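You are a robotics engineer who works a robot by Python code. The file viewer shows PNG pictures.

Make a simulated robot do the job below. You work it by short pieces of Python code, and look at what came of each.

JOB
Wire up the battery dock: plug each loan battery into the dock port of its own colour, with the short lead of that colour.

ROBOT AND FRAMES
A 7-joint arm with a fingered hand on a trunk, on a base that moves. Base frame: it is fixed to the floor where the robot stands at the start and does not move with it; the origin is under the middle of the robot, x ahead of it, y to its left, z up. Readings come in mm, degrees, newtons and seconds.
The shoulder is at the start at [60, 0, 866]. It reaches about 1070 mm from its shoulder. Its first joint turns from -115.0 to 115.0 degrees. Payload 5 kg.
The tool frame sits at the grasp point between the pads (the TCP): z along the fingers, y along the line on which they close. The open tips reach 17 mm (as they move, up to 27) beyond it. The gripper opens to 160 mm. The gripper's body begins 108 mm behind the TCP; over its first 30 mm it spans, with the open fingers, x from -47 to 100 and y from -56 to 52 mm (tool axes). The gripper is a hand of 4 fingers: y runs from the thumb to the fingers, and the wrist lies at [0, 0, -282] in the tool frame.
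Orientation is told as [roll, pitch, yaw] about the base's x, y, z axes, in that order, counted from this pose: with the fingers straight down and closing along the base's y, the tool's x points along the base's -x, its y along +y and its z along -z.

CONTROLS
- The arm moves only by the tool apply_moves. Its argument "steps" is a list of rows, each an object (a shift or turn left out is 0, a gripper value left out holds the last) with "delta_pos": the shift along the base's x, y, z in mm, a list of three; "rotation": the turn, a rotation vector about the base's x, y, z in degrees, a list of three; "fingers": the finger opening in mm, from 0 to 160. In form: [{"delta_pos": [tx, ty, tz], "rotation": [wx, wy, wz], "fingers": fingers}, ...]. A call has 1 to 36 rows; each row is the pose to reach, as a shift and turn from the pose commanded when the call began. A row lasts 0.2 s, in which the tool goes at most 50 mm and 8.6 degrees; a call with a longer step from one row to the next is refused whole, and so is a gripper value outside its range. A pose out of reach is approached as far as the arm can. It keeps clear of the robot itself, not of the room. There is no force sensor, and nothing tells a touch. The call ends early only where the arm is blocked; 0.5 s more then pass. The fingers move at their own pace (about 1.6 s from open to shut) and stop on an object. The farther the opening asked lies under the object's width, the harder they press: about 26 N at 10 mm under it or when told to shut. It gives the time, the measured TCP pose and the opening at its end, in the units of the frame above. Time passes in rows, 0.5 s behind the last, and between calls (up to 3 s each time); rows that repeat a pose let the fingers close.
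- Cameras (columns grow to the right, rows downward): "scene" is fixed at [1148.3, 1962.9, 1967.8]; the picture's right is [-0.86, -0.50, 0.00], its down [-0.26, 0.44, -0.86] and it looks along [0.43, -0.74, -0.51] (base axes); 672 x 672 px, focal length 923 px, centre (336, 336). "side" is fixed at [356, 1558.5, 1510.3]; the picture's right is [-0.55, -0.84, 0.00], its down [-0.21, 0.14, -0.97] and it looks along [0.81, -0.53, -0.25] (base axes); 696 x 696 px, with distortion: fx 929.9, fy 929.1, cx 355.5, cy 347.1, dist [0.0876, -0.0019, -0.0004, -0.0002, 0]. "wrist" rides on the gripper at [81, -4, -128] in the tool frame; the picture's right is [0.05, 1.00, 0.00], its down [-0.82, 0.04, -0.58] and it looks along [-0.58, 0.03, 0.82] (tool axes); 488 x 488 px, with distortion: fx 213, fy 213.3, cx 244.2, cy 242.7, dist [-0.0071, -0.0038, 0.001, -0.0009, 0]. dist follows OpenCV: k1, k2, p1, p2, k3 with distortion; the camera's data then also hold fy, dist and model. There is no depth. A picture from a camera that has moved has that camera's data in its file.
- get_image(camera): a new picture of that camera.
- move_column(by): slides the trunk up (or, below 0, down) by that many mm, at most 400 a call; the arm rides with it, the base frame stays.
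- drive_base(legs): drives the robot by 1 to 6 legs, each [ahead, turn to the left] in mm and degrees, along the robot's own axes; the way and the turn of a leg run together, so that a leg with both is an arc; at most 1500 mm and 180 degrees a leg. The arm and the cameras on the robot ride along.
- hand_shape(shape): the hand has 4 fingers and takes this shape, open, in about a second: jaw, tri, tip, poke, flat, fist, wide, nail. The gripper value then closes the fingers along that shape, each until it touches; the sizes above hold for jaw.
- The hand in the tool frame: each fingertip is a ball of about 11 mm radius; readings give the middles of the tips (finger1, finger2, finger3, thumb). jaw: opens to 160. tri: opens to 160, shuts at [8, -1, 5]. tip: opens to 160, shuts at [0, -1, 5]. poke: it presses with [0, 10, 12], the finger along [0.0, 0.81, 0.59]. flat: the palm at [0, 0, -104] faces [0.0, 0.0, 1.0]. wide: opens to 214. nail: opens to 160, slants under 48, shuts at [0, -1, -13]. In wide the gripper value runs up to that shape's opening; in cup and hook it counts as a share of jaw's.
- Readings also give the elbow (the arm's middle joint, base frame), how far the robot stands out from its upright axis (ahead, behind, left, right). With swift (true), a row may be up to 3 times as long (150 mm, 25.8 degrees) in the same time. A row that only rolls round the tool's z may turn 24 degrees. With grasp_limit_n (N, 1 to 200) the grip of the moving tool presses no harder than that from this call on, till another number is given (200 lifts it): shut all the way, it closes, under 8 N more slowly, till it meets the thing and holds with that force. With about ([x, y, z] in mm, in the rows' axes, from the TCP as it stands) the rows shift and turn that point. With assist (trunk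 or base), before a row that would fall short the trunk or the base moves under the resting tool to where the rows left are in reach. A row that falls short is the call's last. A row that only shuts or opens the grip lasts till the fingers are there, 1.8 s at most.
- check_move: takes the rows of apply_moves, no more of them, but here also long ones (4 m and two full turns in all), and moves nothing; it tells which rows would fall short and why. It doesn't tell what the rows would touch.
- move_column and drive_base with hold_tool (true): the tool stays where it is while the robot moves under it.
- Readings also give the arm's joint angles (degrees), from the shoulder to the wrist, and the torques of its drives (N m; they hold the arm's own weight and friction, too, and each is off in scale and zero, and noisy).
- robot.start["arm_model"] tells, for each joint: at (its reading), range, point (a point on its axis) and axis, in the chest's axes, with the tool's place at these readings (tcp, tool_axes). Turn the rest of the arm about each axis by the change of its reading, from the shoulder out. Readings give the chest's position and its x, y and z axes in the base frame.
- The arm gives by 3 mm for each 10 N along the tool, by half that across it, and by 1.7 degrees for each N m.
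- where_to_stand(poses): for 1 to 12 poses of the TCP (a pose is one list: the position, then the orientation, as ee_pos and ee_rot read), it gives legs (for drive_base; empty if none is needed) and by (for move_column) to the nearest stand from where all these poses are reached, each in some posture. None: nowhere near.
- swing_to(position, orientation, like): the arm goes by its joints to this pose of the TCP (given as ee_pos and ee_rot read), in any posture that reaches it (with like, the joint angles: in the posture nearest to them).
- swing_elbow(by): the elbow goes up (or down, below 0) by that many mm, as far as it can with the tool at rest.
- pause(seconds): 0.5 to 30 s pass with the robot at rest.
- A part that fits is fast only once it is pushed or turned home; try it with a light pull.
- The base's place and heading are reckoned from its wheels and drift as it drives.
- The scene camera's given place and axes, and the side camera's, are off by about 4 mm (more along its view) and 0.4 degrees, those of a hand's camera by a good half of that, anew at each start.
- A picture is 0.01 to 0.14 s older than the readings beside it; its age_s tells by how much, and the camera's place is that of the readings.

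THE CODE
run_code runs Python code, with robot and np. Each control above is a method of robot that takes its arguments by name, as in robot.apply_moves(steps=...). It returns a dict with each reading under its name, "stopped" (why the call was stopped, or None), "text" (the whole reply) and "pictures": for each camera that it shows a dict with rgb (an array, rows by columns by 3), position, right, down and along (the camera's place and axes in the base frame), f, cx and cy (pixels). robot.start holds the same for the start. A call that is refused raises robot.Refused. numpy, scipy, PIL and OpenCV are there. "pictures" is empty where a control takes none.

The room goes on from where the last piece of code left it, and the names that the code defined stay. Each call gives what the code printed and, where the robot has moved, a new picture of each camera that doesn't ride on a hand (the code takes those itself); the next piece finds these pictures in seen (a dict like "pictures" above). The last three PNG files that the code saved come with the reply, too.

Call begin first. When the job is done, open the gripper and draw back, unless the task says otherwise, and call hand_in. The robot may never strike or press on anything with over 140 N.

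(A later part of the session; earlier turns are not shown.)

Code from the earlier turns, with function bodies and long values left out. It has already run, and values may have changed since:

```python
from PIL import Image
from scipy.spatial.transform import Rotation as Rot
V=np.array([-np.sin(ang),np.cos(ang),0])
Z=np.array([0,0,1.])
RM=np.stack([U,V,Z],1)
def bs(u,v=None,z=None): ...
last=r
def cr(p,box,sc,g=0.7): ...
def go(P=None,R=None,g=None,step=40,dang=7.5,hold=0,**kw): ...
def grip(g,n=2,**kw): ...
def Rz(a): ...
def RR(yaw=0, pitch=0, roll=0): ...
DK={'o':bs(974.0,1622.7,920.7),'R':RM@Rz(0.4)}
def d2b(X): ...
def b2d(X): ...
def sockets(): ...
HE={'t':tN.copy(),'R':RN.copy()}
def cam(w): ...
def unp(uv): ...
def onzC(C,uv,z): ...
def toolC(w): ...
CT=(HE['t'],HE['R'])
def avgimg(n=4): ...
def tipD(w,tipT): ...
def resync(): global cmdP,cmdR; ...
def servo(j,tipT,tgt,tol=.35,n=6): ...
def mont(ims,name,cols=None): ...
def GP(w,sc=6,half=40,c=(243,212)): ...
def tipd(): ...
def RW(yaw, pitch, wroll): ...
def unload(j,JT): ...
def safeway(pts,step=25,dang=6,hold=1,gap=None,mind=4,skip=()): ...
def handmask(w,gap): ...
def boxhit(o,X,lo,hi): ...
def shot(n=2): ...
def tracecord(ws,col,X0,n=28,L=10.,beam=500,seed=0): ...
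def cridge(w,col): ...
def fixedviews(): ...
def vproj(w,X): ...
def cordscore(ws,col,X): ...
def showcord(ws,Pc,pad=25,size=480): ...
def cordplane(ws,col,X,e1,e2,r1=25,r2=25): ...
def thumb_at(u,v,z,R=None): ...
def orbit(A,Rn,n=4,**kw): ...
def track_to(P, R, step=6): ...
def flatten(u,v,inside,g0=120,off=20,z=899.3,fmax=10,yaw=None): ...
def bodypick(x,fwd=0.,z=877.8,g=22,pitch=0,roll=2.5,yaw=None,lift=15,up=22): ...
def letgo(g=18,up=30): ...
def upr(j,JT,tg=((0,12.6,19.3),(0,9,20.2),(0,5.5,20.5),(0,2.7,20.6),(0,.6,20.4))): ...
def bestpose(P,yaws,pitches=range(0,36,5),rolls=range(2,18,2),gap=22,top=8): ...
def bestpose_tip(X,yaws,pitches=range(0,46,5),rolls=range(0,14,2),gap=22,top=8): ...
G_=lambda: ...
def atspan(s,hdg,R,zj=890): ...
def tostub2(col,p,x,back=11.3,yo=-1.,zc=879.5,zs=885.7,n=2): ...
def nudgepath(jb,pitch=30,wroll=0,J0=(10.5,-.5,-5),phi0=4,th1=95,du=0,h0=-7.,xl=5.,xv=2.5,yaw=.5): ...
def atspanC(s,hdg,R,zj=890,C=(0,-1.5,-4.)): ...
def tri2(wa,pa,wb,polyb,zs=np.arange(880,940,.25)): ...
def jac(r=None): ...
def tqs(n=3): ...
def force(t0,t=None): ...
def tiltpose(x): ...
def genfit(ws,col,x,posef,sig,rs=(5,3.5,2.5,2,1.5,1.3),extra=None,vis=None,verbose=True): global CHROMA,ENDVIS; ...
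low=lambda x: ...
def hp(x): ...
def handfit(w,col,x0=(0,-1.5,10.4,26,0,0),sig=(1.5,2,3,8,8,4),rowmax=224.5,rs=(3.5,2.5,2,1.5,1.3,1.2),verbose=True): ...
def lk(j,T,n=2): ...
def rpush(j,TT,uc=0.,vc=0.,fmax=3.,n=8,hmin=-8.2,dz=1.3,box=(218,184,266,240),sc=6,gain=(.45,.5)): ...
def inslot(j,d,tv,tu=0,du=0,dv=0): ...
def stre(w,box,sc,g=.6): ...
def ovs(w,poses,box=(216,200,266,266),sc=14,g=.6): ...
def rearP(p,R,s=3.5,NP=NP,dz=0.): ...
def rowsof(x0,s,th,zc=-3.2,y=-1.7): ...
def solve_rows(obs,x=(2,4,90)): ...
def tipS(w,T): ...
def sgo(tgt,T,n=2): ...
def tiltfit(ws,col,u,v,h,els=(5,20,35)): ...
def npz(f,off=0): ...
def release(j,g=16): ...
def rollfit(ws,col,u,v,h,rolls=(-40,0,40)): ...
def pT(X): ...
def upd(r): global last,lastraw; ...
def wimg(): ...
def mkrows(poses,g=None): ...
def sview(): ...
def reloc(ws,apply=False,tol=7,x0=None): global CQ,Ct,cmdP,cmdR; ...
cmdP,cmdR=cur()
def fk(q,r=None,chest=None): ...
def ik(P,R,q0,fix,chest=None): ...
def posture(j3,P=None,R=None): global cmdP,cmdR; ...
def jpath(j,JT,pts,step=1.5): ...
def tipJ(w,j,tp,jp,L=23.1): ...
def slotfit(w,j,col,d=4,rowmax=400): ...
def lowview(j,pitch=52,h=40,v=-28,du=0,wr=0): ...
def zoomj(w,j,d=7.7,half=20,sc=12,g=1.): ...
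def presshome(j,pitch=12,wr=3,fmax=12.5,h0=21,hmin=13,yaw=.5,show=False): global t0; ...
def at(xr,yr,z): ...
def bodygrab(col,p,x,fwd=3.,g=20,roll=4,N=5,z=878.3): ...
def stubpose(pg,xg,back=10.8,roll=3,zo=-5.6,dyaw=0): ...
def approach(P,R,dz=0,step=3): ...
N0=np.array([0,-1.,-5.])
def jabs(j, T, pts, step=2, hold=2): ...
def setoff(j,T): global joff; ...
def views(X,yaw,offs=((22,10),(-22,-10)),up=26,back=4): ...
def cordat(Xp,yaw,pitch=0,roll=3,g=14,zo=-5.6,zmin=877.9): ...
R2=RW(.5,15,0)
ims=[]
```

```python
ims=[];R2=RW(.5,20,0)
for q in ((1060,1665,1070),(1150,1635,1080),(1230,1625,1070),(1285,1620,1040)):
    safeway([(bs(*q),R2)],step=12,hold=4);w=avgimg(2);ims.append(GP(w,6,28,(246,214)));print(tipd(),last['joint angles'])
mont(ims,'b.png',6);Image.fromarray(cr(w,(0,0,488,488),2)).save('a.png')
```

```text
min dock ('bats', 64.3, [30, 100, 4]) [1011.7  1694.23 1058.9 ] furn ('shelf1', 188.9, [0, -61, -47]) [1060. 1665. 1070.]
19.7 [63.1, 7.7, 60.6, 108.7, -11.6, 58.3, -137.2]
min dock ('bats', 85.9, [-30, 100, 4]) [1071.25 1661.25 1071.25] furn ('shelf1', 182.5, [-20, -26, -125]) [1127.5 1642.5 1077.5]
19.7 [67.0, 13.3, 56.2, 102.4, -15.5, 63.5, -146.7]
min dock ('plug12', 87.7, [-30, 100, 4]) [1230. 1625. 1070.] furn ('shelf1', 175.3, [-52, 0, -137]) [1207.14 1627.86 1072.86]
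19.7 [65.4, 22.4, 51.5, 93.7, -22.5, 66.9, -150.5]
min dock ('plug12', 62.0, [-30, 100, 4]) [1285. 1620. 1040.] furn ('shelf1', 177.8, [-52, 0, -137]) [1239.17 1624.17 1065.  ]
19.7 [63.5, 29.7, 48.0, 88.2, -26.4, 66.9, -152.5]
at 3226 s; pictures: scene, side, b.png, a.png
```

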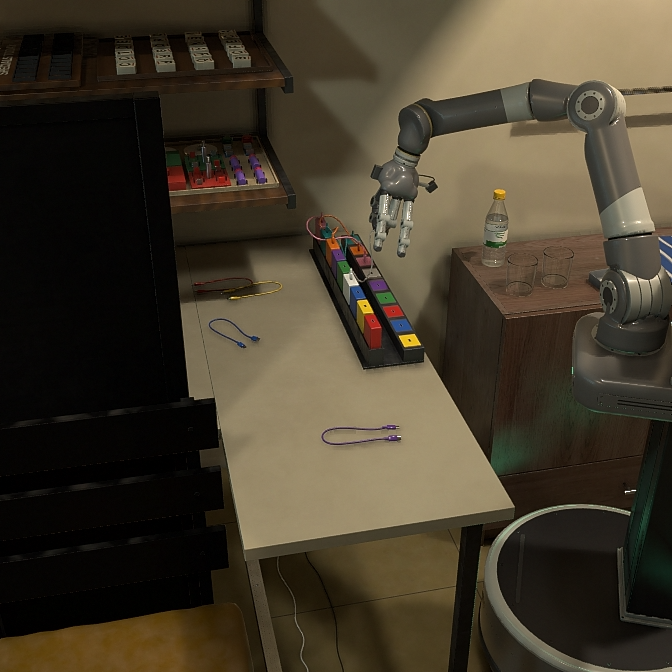

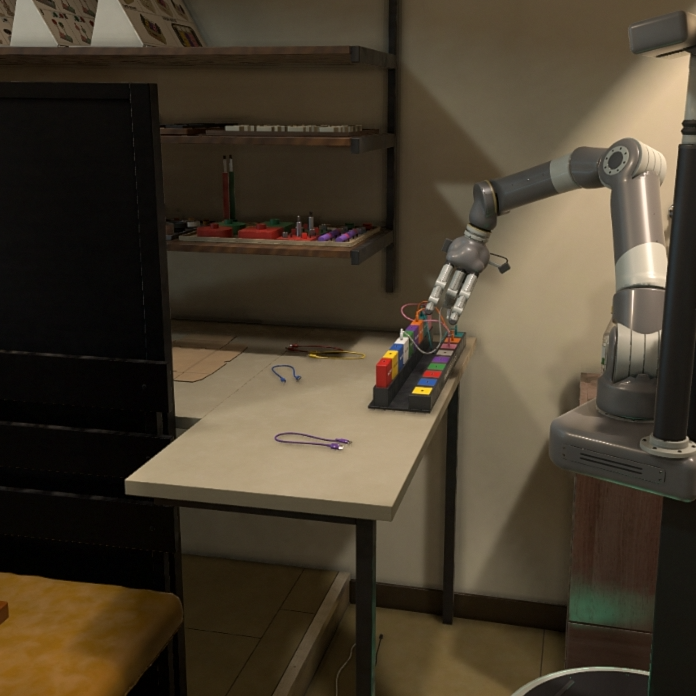

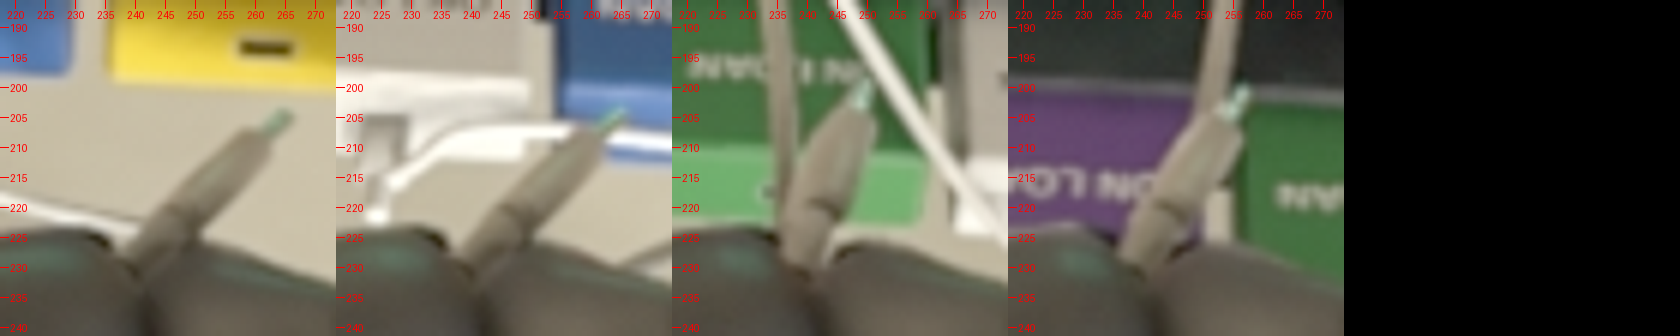

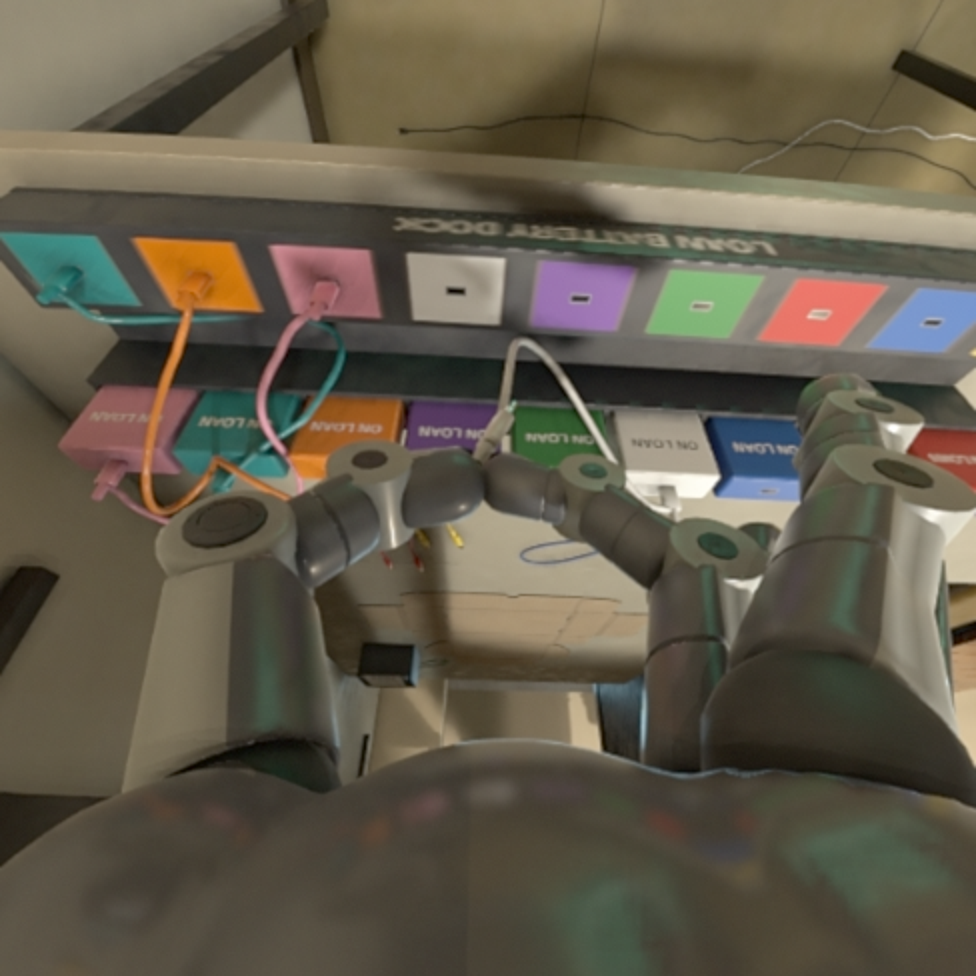

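```python
R2=RW(.5,15,0)
safeway([(bs(1230,1625,1075),R2),(bs(1150,1640,1085),R2),(bs(1060,1680,1075),R2),(d2b(sockets()[9]+[18,32,55])-R2@N0,R2),(d2b(sockets()[9]+[18,32,24])-R2@N0,R2)],step=14,hold=3)
setoff(9,N0);ims=[GP(wimg(),6,26,(246,214))]
for pts in ([(18,22,20)],[(18,15,20)],[(13,13,20)],[(8,13,20)],[(3,13,20)],[(-2,13,20)],[(-7,13,20)]):
    w,t_=jabs(9,N0,pts,1.5);print(t_,tipd());ims.append(GP(w,6,26,(246,214)))
    if np.linalg.norm(t_-pts[-1])>4.5:break
mont(ims,'b.png',4)
```

```text
min dock ('bats', 20.4, [0, 26, -10]) [ 989.25 1738.87  999.86] furn ('shelf1', 160.9, [-52, 0, -137]) [1190.  1632.5 1080. ]
joff [-0.42  1.04  1.03] [18.41 30.92 22.96]
[17.41 22.26 19.13] 19.7
[18.   15.32 19.13] 19.7
[11.91 13.34 19.74] 19.7
[ 7.58 13.61 20.2 ] 19.7
[ 2.86 12.97 20.24] 19.7
[-1.36 13.29 19.74] 19.7
[-7.28 13.48 20.42] 19.7
at 3243 s; pictures: scene, side, b.png
```

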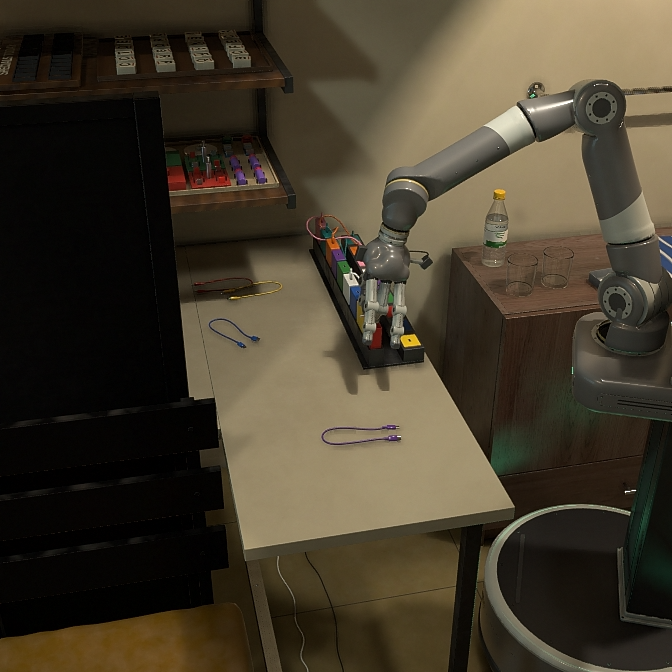

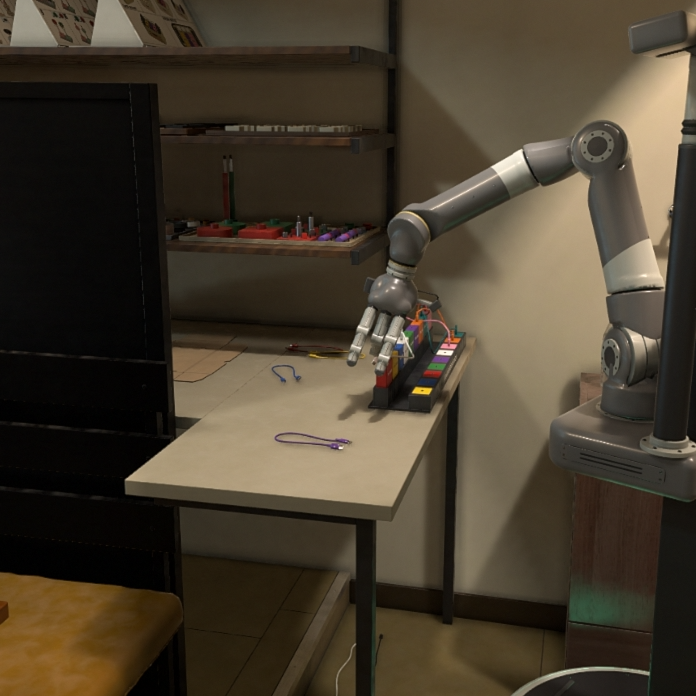

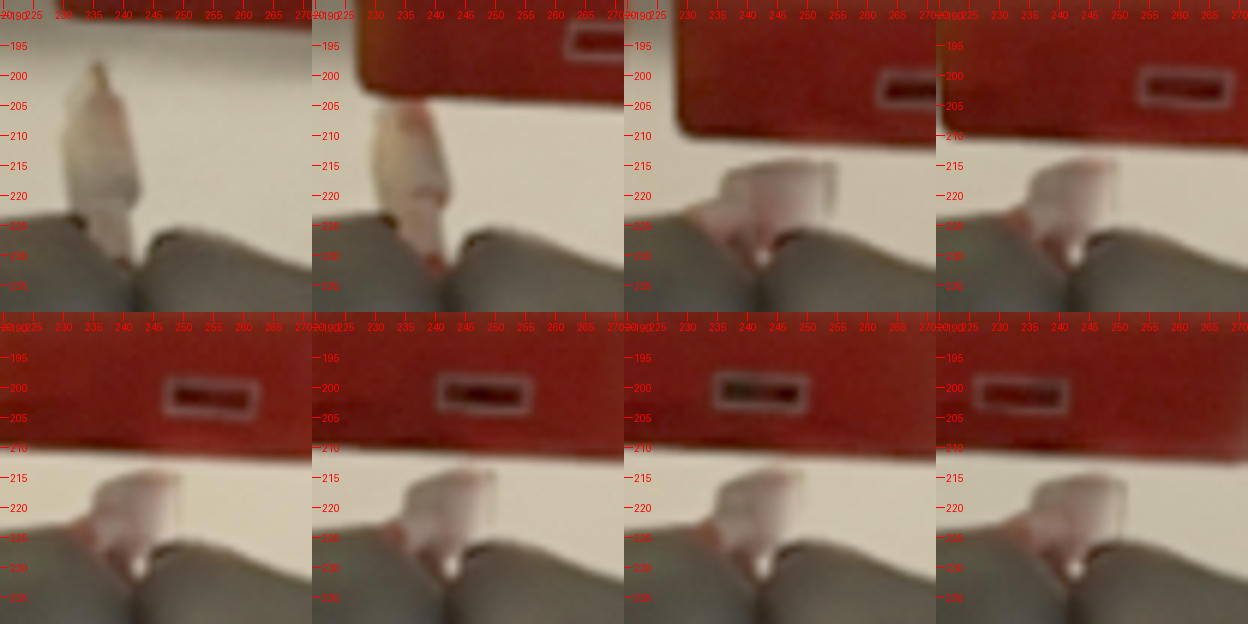

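```python
ims=[]
for pts in ([(-7,20,21)],[(-7,28,24)],[(-7,28,45)]):
    w,t_=jabs(9,N0,pts,2,4);print(t_,tipd());ims.append(GP(w,6,28,(243,212)))
go(cmdP,RW(.5,28,0),dang=2.5,hold=5);w=avgimg(2);ims.append(GP(w,6,28,(243,212)))
mont(ims+[cr(w,(0,100,488,400),1.1)],'b.png',5)
```

```text
[-6.75 20.23 21.18] 19.7
[-6.73 27.55 23.25] 19.7
[-6.65 28.17 44.92] 19.7
at 3252 s; pictures: scene, side, b.png
```

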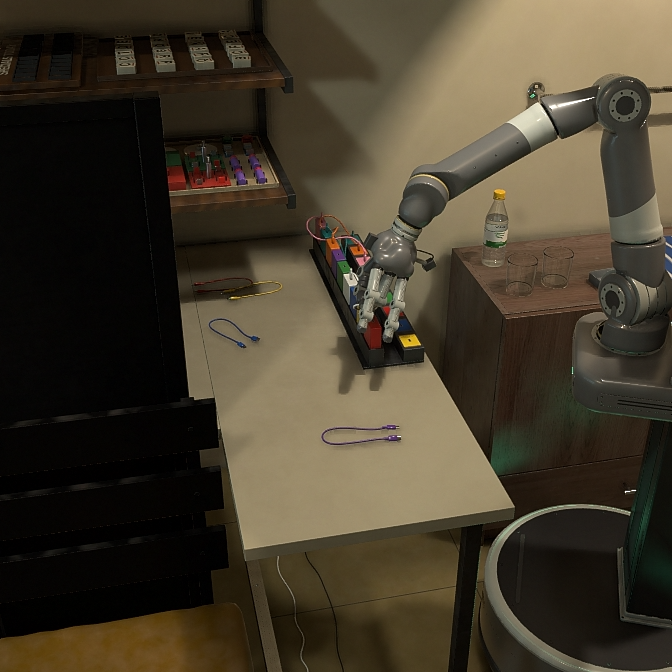

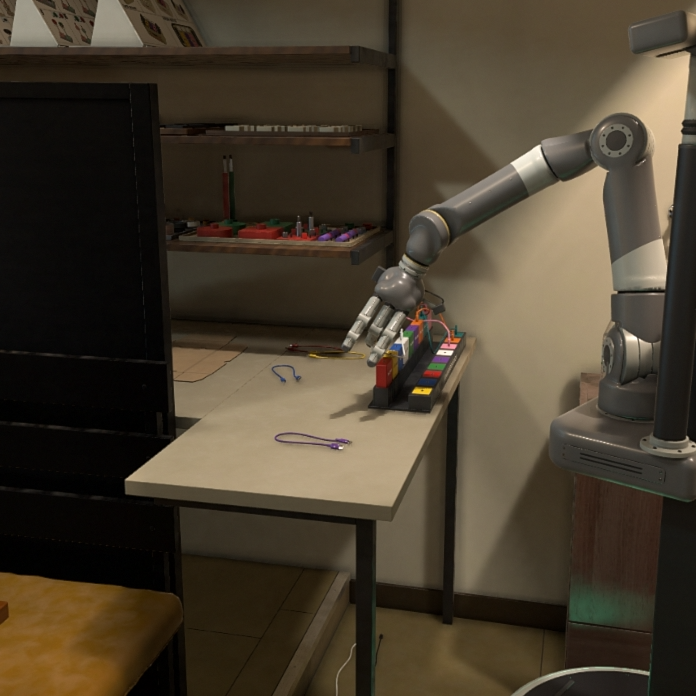

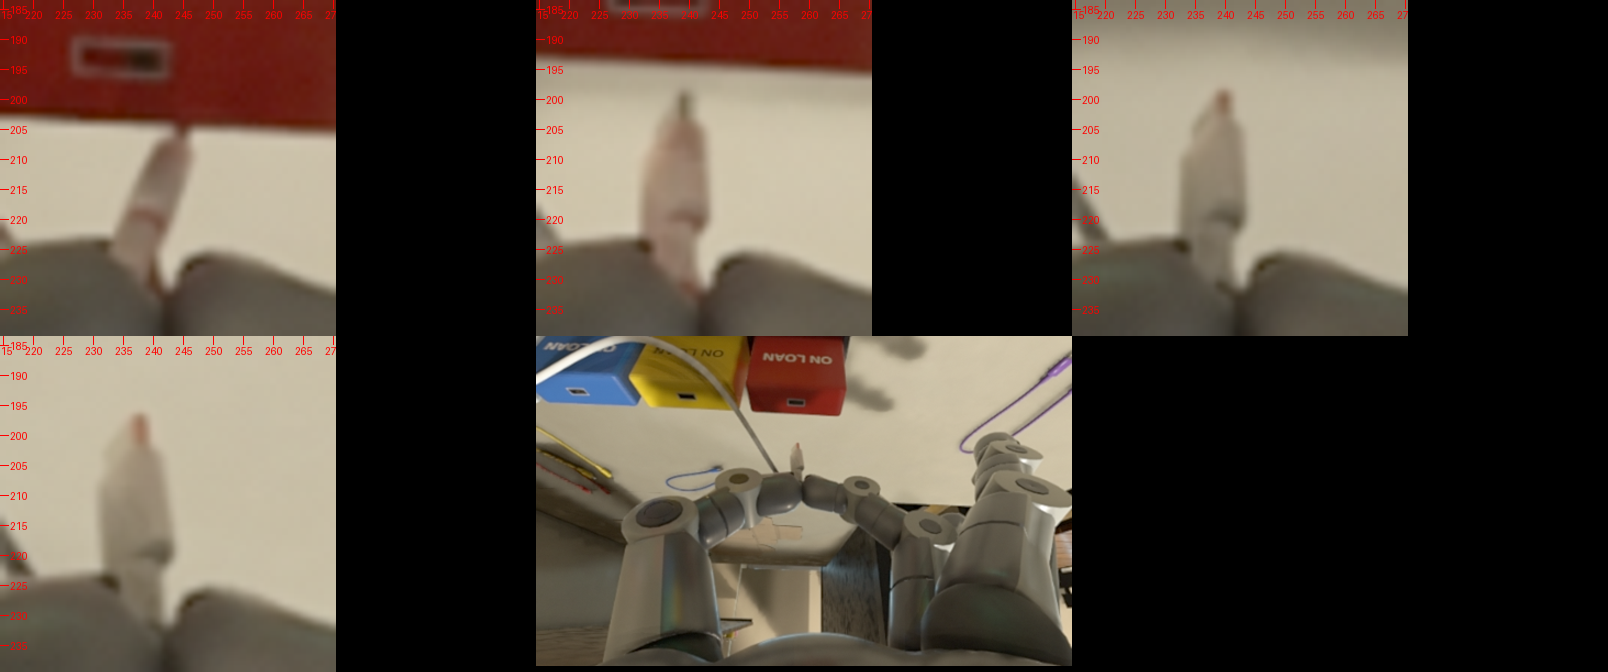

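```python
go(cmdP,RW(.5,15,0),dang=3,hold=1);ims=[]
for pts in ([(24,30,40),(24,28,20)],[(20,23,20)],[(16,21.5,20)],[(12,20.3,20)],[(8,19.3,20)],[(4,18.3,20)],[(0,17.3,20)],[(-4,16.3,20)],[(-8,15.3,20)],[(-12,15,20)]):
    w,t_=jabs(9,N0,pts,1.5,1);print(t_,tipd());ims.append(GP(w,6,26,(241,214)))
    if np.linalg.norm(t_-pts[-1])>4.5:break
mont(ims,'b.png',5)
```

```text
[23.89 28.51 20.46] 19.7
[20.51 23.45 19.68] 19.7
[16.13 21.71 19.81] 19.7
[12.08 20.53 19.81] 19.7
[ 8.18 19.92 19.3 ] 19.7
[ 3.84 18.69 18.87] 19.7
[ 0.78 18.17 19.49] 19.7
[-3.59 16.97 19.27] 19.7
[-7.66 15.62 19.7 ] 19.7
[-11.42  15.32  19.83] 21.0
at 3272 s; pictures: scene, side, b.png
```

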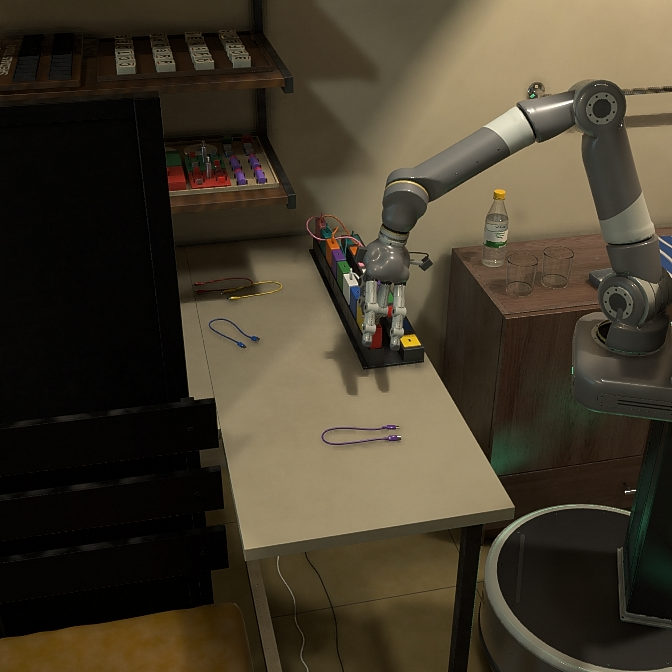

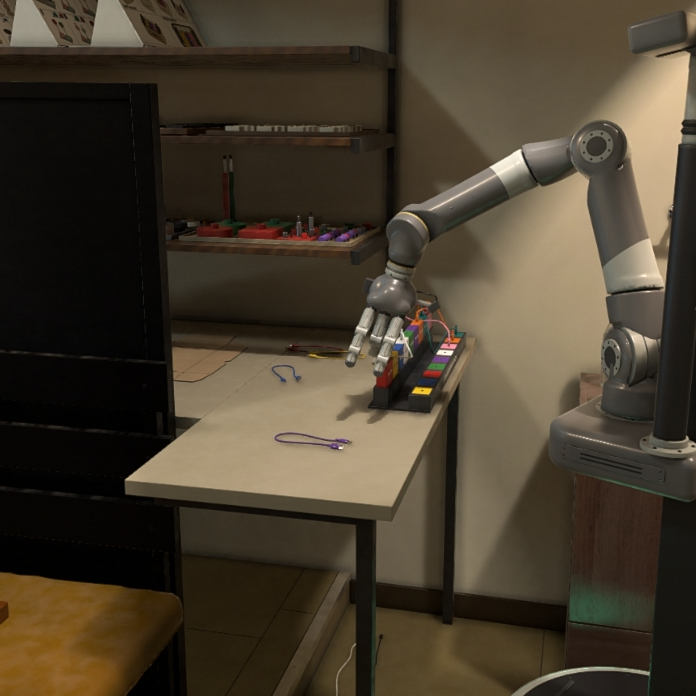

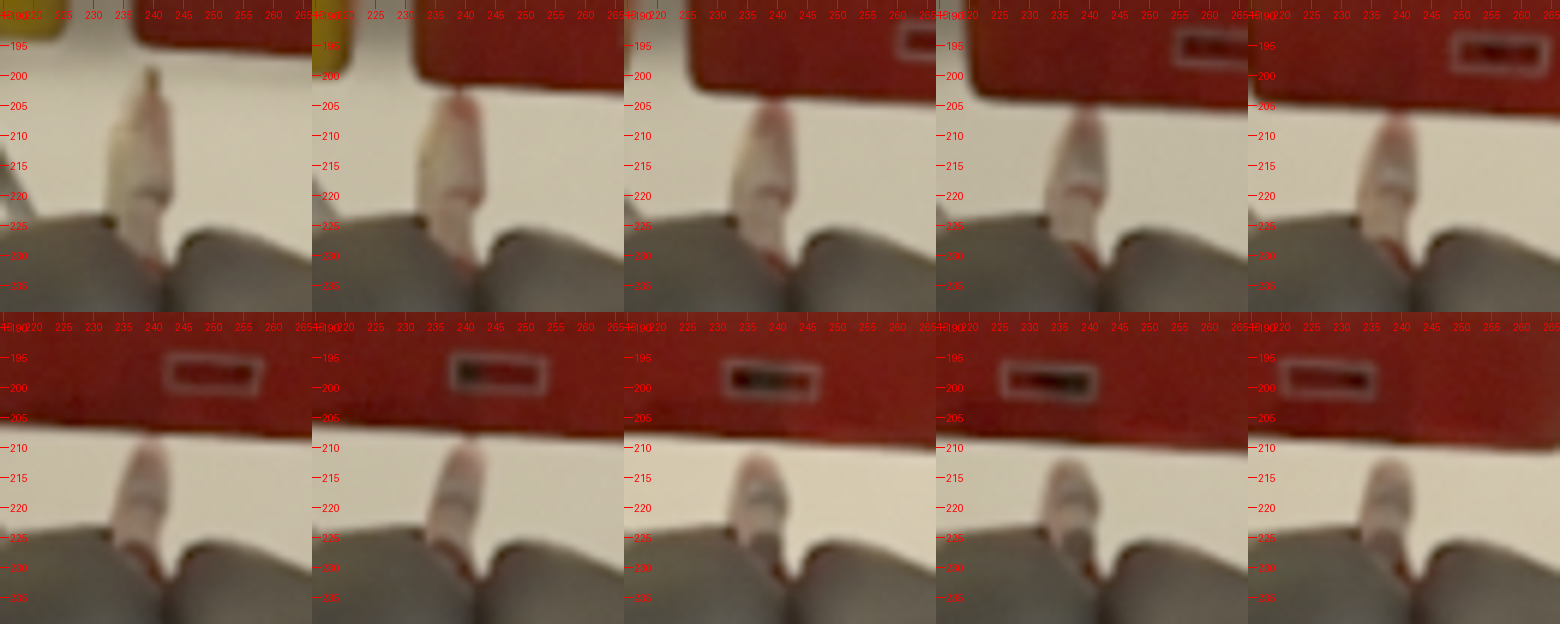

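```python
jabs(9,N0,[(-12,26,22),(-12,26,42)],2.5,1);go(cmdP,RW(.5,21,0),dang=3,hold=3);w=avgimg(2)
ims=[GP(w,6,26,(241,214))]
w,t_=jabs(9,N0,[(-16,2,42),(-16,2,34)],2.5,2);t0=tqs(3);ims.append(GP(w,6,26,(241,214)))
for h in (31,29,27,25,23,21,19):
    w,t_=jabs(9,N0,[(-16,2,h)],1.5,1);F=force(t0);print(h,t_,F,tipd());ims.append(GP(w,6,26,(241,214)))
    if -F[2]>5:break
mont(ims,'b.png',5)
```

```text
31 [-16.08   2.76  31.14] [-0.01  0.07 -0.3 ] 20.1
29 [-16.4    1.97  30.36] [-0.13 -0.56 -2.13] 20.4
27 [-16.33   2.45  29.49] [-0.18 -1.42 -3.88] 20.4
25 [-15.93   1.97  28.81] [-0.2  -2.1  -6.49] 19.5
at 3283 s; pictures: scene, side, b.png
```

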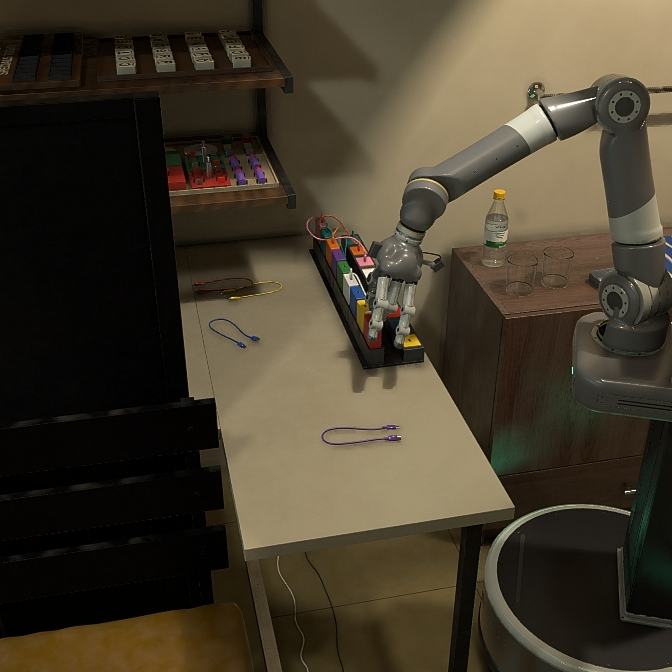

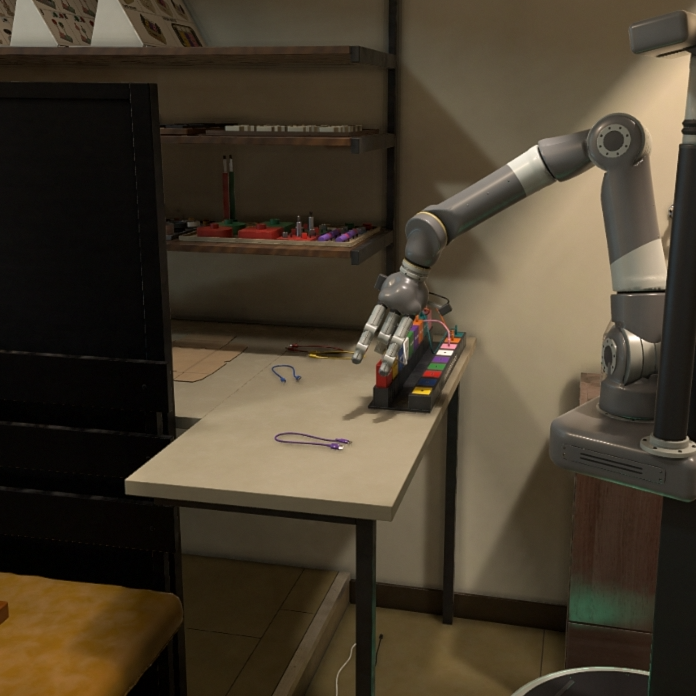

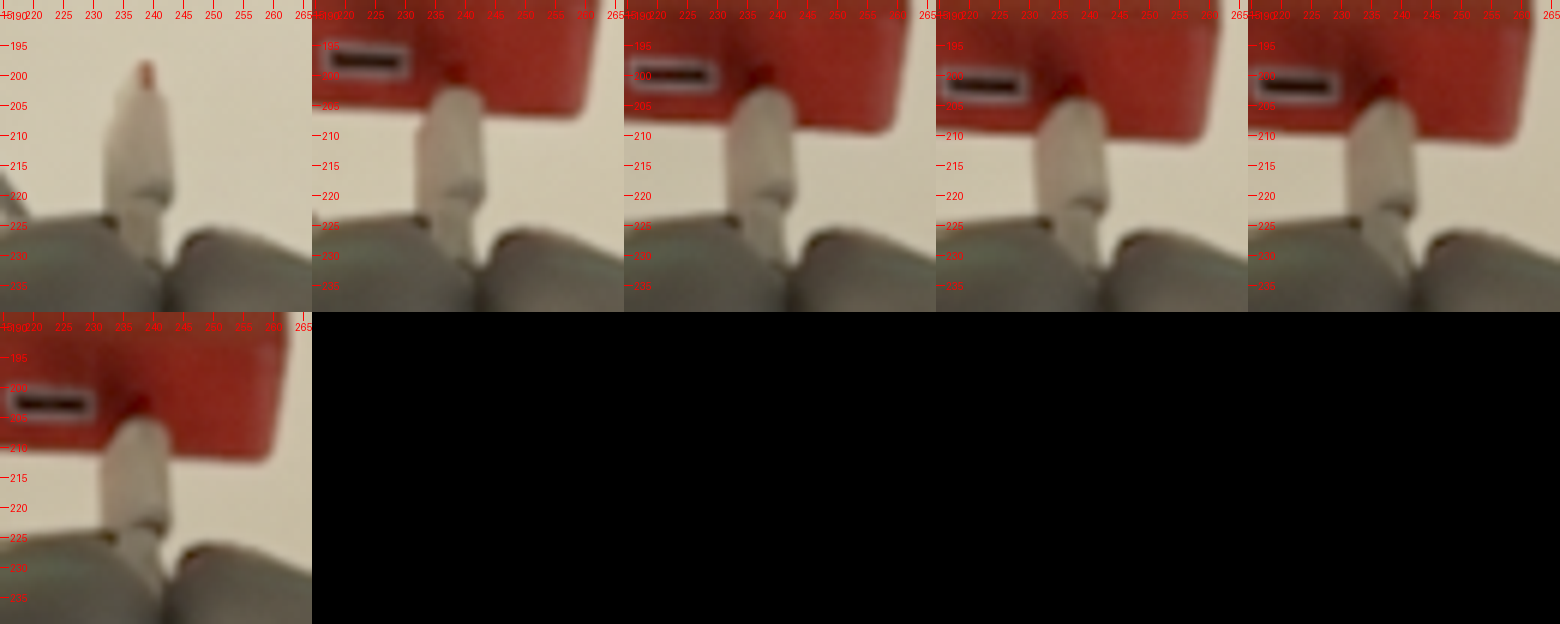

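```python
w,t_=jabs(9,N0,[(-16,2,26.3)],1.5,1);print(force(t0))
Xt=onzC(cam(w),(238.3,204.5),d2b(sockets()[9])[2]);print(b2d(Xt)-sockets()[9])
A=Xt+(cmdP-toolC(w)[0])*[1,1,0];ims=[GP(w,6,26,(241,214))]
for k in range(5):
    orbit(A,Rz(-22)@cmdR,n=6);w=shot(2);ims.append(GP(w,6,26,(241,214)));print(tipd(),tipD(w,N0)-sockets()[9],last['joint angles'])
mont(ims,'b.png',6)
```

```text
[-0.03 -1.12 -5.46]
[-12.52   1.64   0.  ]
19.5 [-15.47   3.29  29.48] [32.0, 9.6, 48.5, 115.9, -29.8, 44.1, -78.0]
19.5 [-15.06   4.38  29.28] [20.8, 11.3, 42.0, 113.2, -43.3, 52.1, -47.4]
19.5 [-14.76   5.74  29.33] [11.8, 15.4, 37.0, 107.9, -52.8, 64.5, -24.4]
19.5 [-13.07   4.69  29.19] [6.8, 20.6, 34.5, 101.0, -58.4, 78.0, -7.2]
19.5 [-9.72  4.61 28.37] [2.0, 25.4, 29.8, 93.4, -59.9, 89.6, 5.9]
at 3292 s; pictures: scene, side, b.png
```

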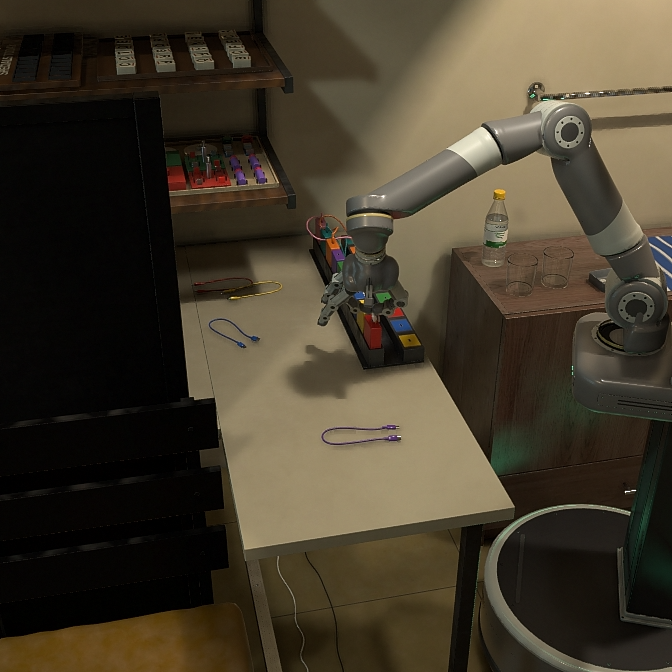

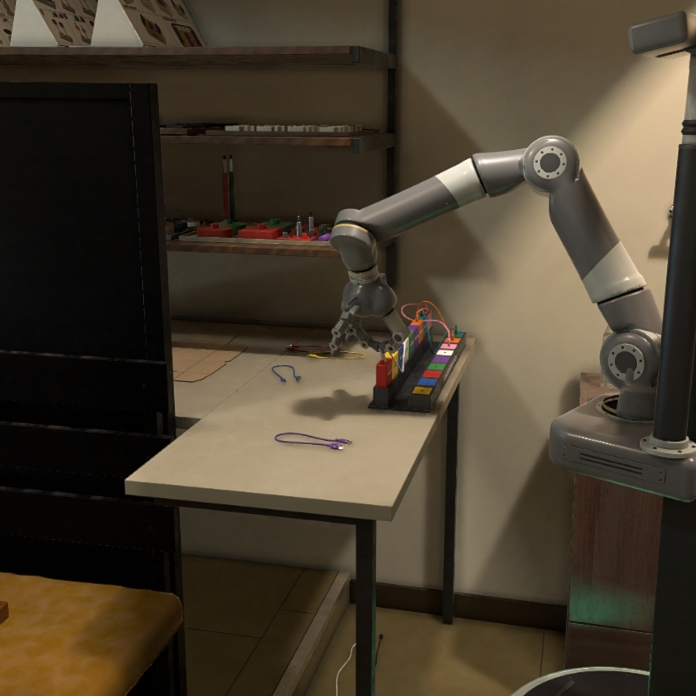

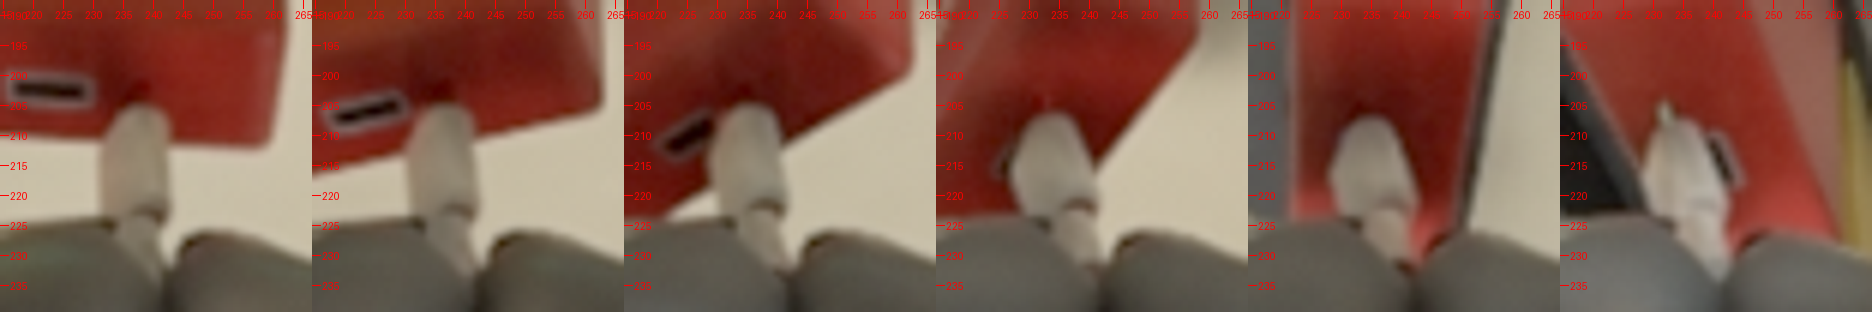

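```python
go(cmdP+Z*12,step=3,hold=1);resync()
go(cmdP,RR(-68,21,0),dang=5,hold=3);w=shot(4)
res=[genfit([(w,CT)],'white',[0,-2,12,22,-3,tw],hp,[2,3,3,10,10,25],rs=(3,2.5,2,1.5,1.3),vis=lambda e:e[:,2]<222) for tw in (-70,70)]
ph,xh,sc=max(res,key=lambda t:t[2])
Pm,Rm=toolC(w);pw=(Pm+Rm@ph[0],Rm@ph[1]);TT=ph[0]+7.7*ph[1][:,0];print('tip',TT,tipD(w,TT)-sockets()[9],'axis',DK['R'].T@pw[1][:,0],'wide',DK['R'].T@pw[1][:,1])
mont([ovs(w,[],box=(218,186,262,238),sc=12,g=.8),ovs(w,[pw],box=(218,186,262,238),sc=12,g=.8)],'b.png')
```

```text
fit [  0.67  -8.24  11.43  49.21  20.7  -61.68] 21.9
fit [ 3.63 -6.69 13.47 21.14 14.1  77.11] 19.1
tip [14.22 -1.48  8.19] [-18.    -0.2   20.32] axis [-0.54  0.17 -0.82] wide [-0.81  0.16  0.56]
at 3296 s; pictures: scene, side, b.png
```

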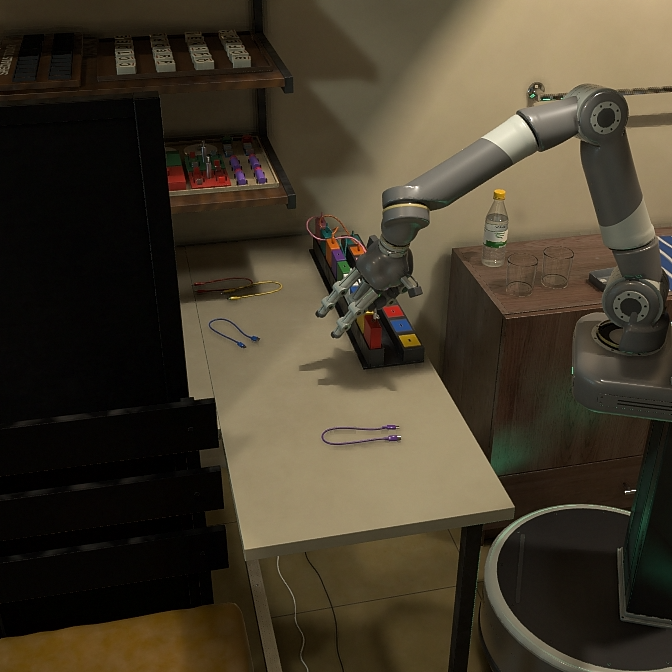

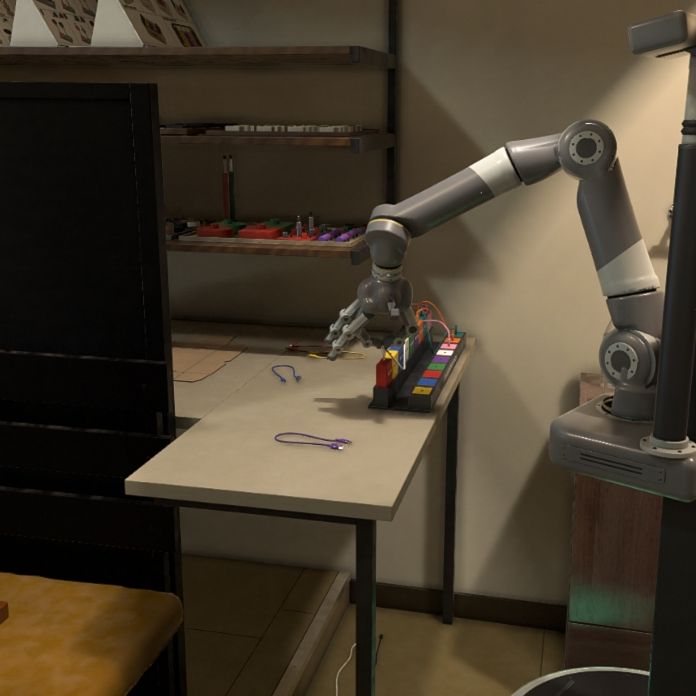

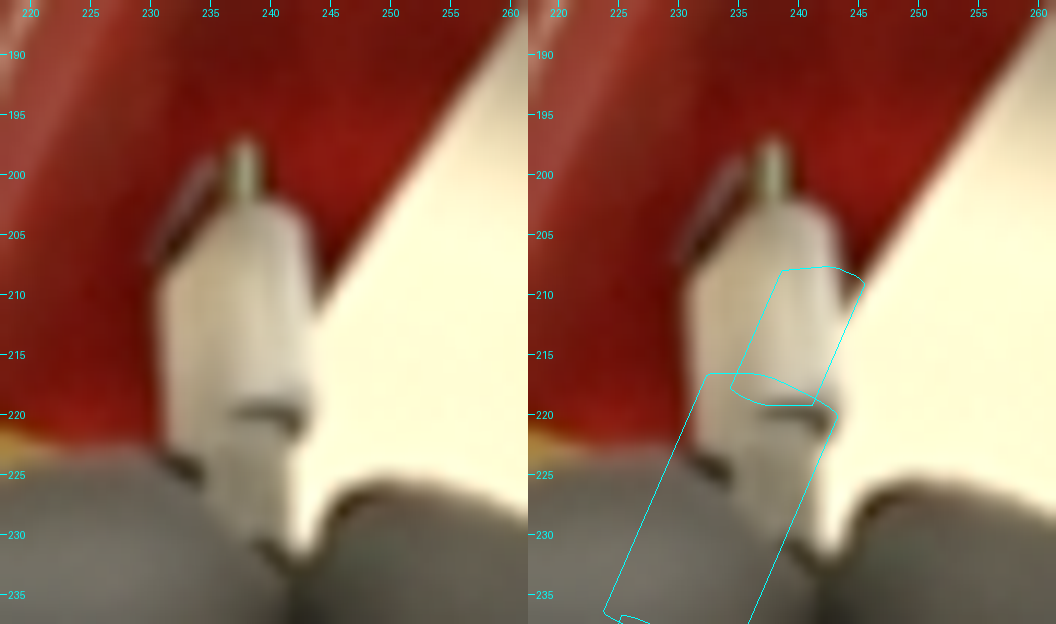

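```python
def rayT(px): d=HE['R']@unp(px);return d/np.linalg.norm(d)
def onplaneT(px,n,c): d=rayT(px);return HE['t']+d*(c-HE['t']@n)/(d@n)
dn=np.array([np.sin(np.radians(21)),0,np.cos(np.radians(21))])
def mkplug(tp,jp,tw,hc=31):
    T=onplaneT(tp,dn,N0@dn+hc);J=onplaneT(jp,dn,N0@dn+hc-23.1);a=(T-J)/np.linalg.norm(T-J);b=np.array([0,1.,0]);b-=a*(a@b);b/=np.linalg.norm(b);n=np.cross(a,b);r=np.radians(tw);b=b*np.cos(r)+n*np.sin(r)
    return T,J,(T-7.7*a,np.c_[a,b,np.cross(a,b)])
ims=[]
for tw in (-50,-60,-70):
    TT,Jt,ph=mkplug((235.8,201),(238,222),tw);pw=(Pm+Rm@ph[0],Rm@ph[1]);print(TT,Jt,'axis',DK['R'].T@pw[1][:,0],'wide',DK['R'].T@pw[1][:,1])
    ims.append(ovs(w,[pw],box=(222,188,254,238),sc=12,g=.8))
mont(ims,'b.png')
```

```text
[13.21 -6.35 23.13] [ 7.71 -3.96  0.5 ] axis [ 0.15 -0.05 -0.99] wide [-0.93  0.33 -0.16]
[13.21 -6.35 23.13] [ 7.71 -3.96  0.5 ] axis [ 0.15 -0.05 -0.99] wide [-0.97  0.16 -0.16]
[13.21 -6.35 23.13] [ 7.71 -3.96  0.5 ] axis [ 0.15 -0.05 -0.99] wide [-0.99 -0.02 -0.15]
at 3296 s; pictures: b.png
```

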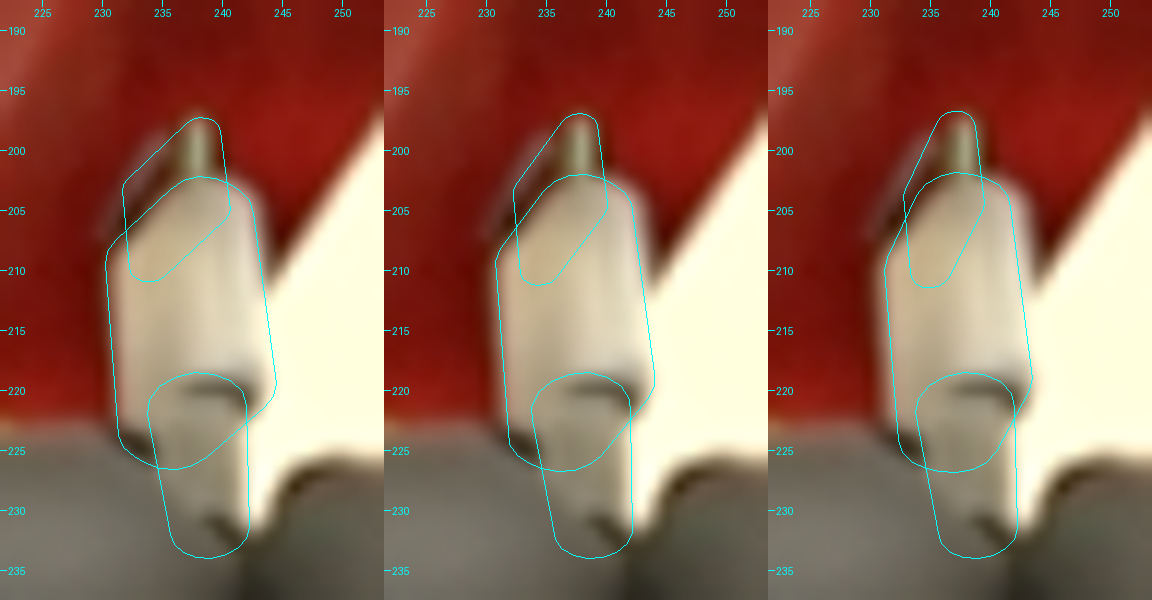

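```python
TT,Jt,ph=mkplug((235.8,201),(238,222),-62)
def alignR(ph,Rnow):
    A=np.c_[-Z,DK['R'][:,0],np.cross(-Z,DK['R'][:,0])];c=[A@ph[1].T,(A*[1,-1,-1])@ph[1].T]
    return min(c,key=lambda R:Rot.from_matrix(R@Rnow.T).magnitude())
Ra=alignR(ph,cmdR);print(Rot.from_matrix(Ra@cmdR.T).as_rotvec(degrees=True)@RM)
go(d2b(sockets()[9]+[0,0,9])-Ra@TT,Ra,step=4,dang=3,hold=2)
w,t_=servo(9,TT,(0,0,3),tol=.3);t0=tqs(3);w,t_=lk(9,TT,3);print(t_,w['ns'])
def inhandov(w,box=(222,188,256,238),sc=10,extra=[]): Pm,Rm=toolC(w);return ovs(w,[(Pm+Rm@ph[0],Rm@ph[1])]+extra,box=box,sc=sc,g=.8)
ims=[inhandov(w)]
ims+=rpush(9,TT,0,0,fmax=2.8,n=7,hmin=-3,box=(222,188,256,238),sc=6)
mont(ims,'b.png',5)
```

```text
[2.18 9.12 6.85]
[0.01 0.26 3.4 ] (1, 102)
[-0.17  0.36  2.55] [ 0.27  0.44 -0.9 ] 19.8
[-0.45 -0.47  1.58] [-0.    0.23 -0.15] 19.8
[-0.33 -0.35  0.51] [-0.35 -0.27 -0.68] 19.8
[-0.39  0.35 -0.72] [-0.02 -0.13 -1.87] 21.299999999999997
[-0.82  0.2  -1.06] [-0.04 -0.41 -3.  ] 19.2
at 3303 s; pictures: scene, side, b.png
```

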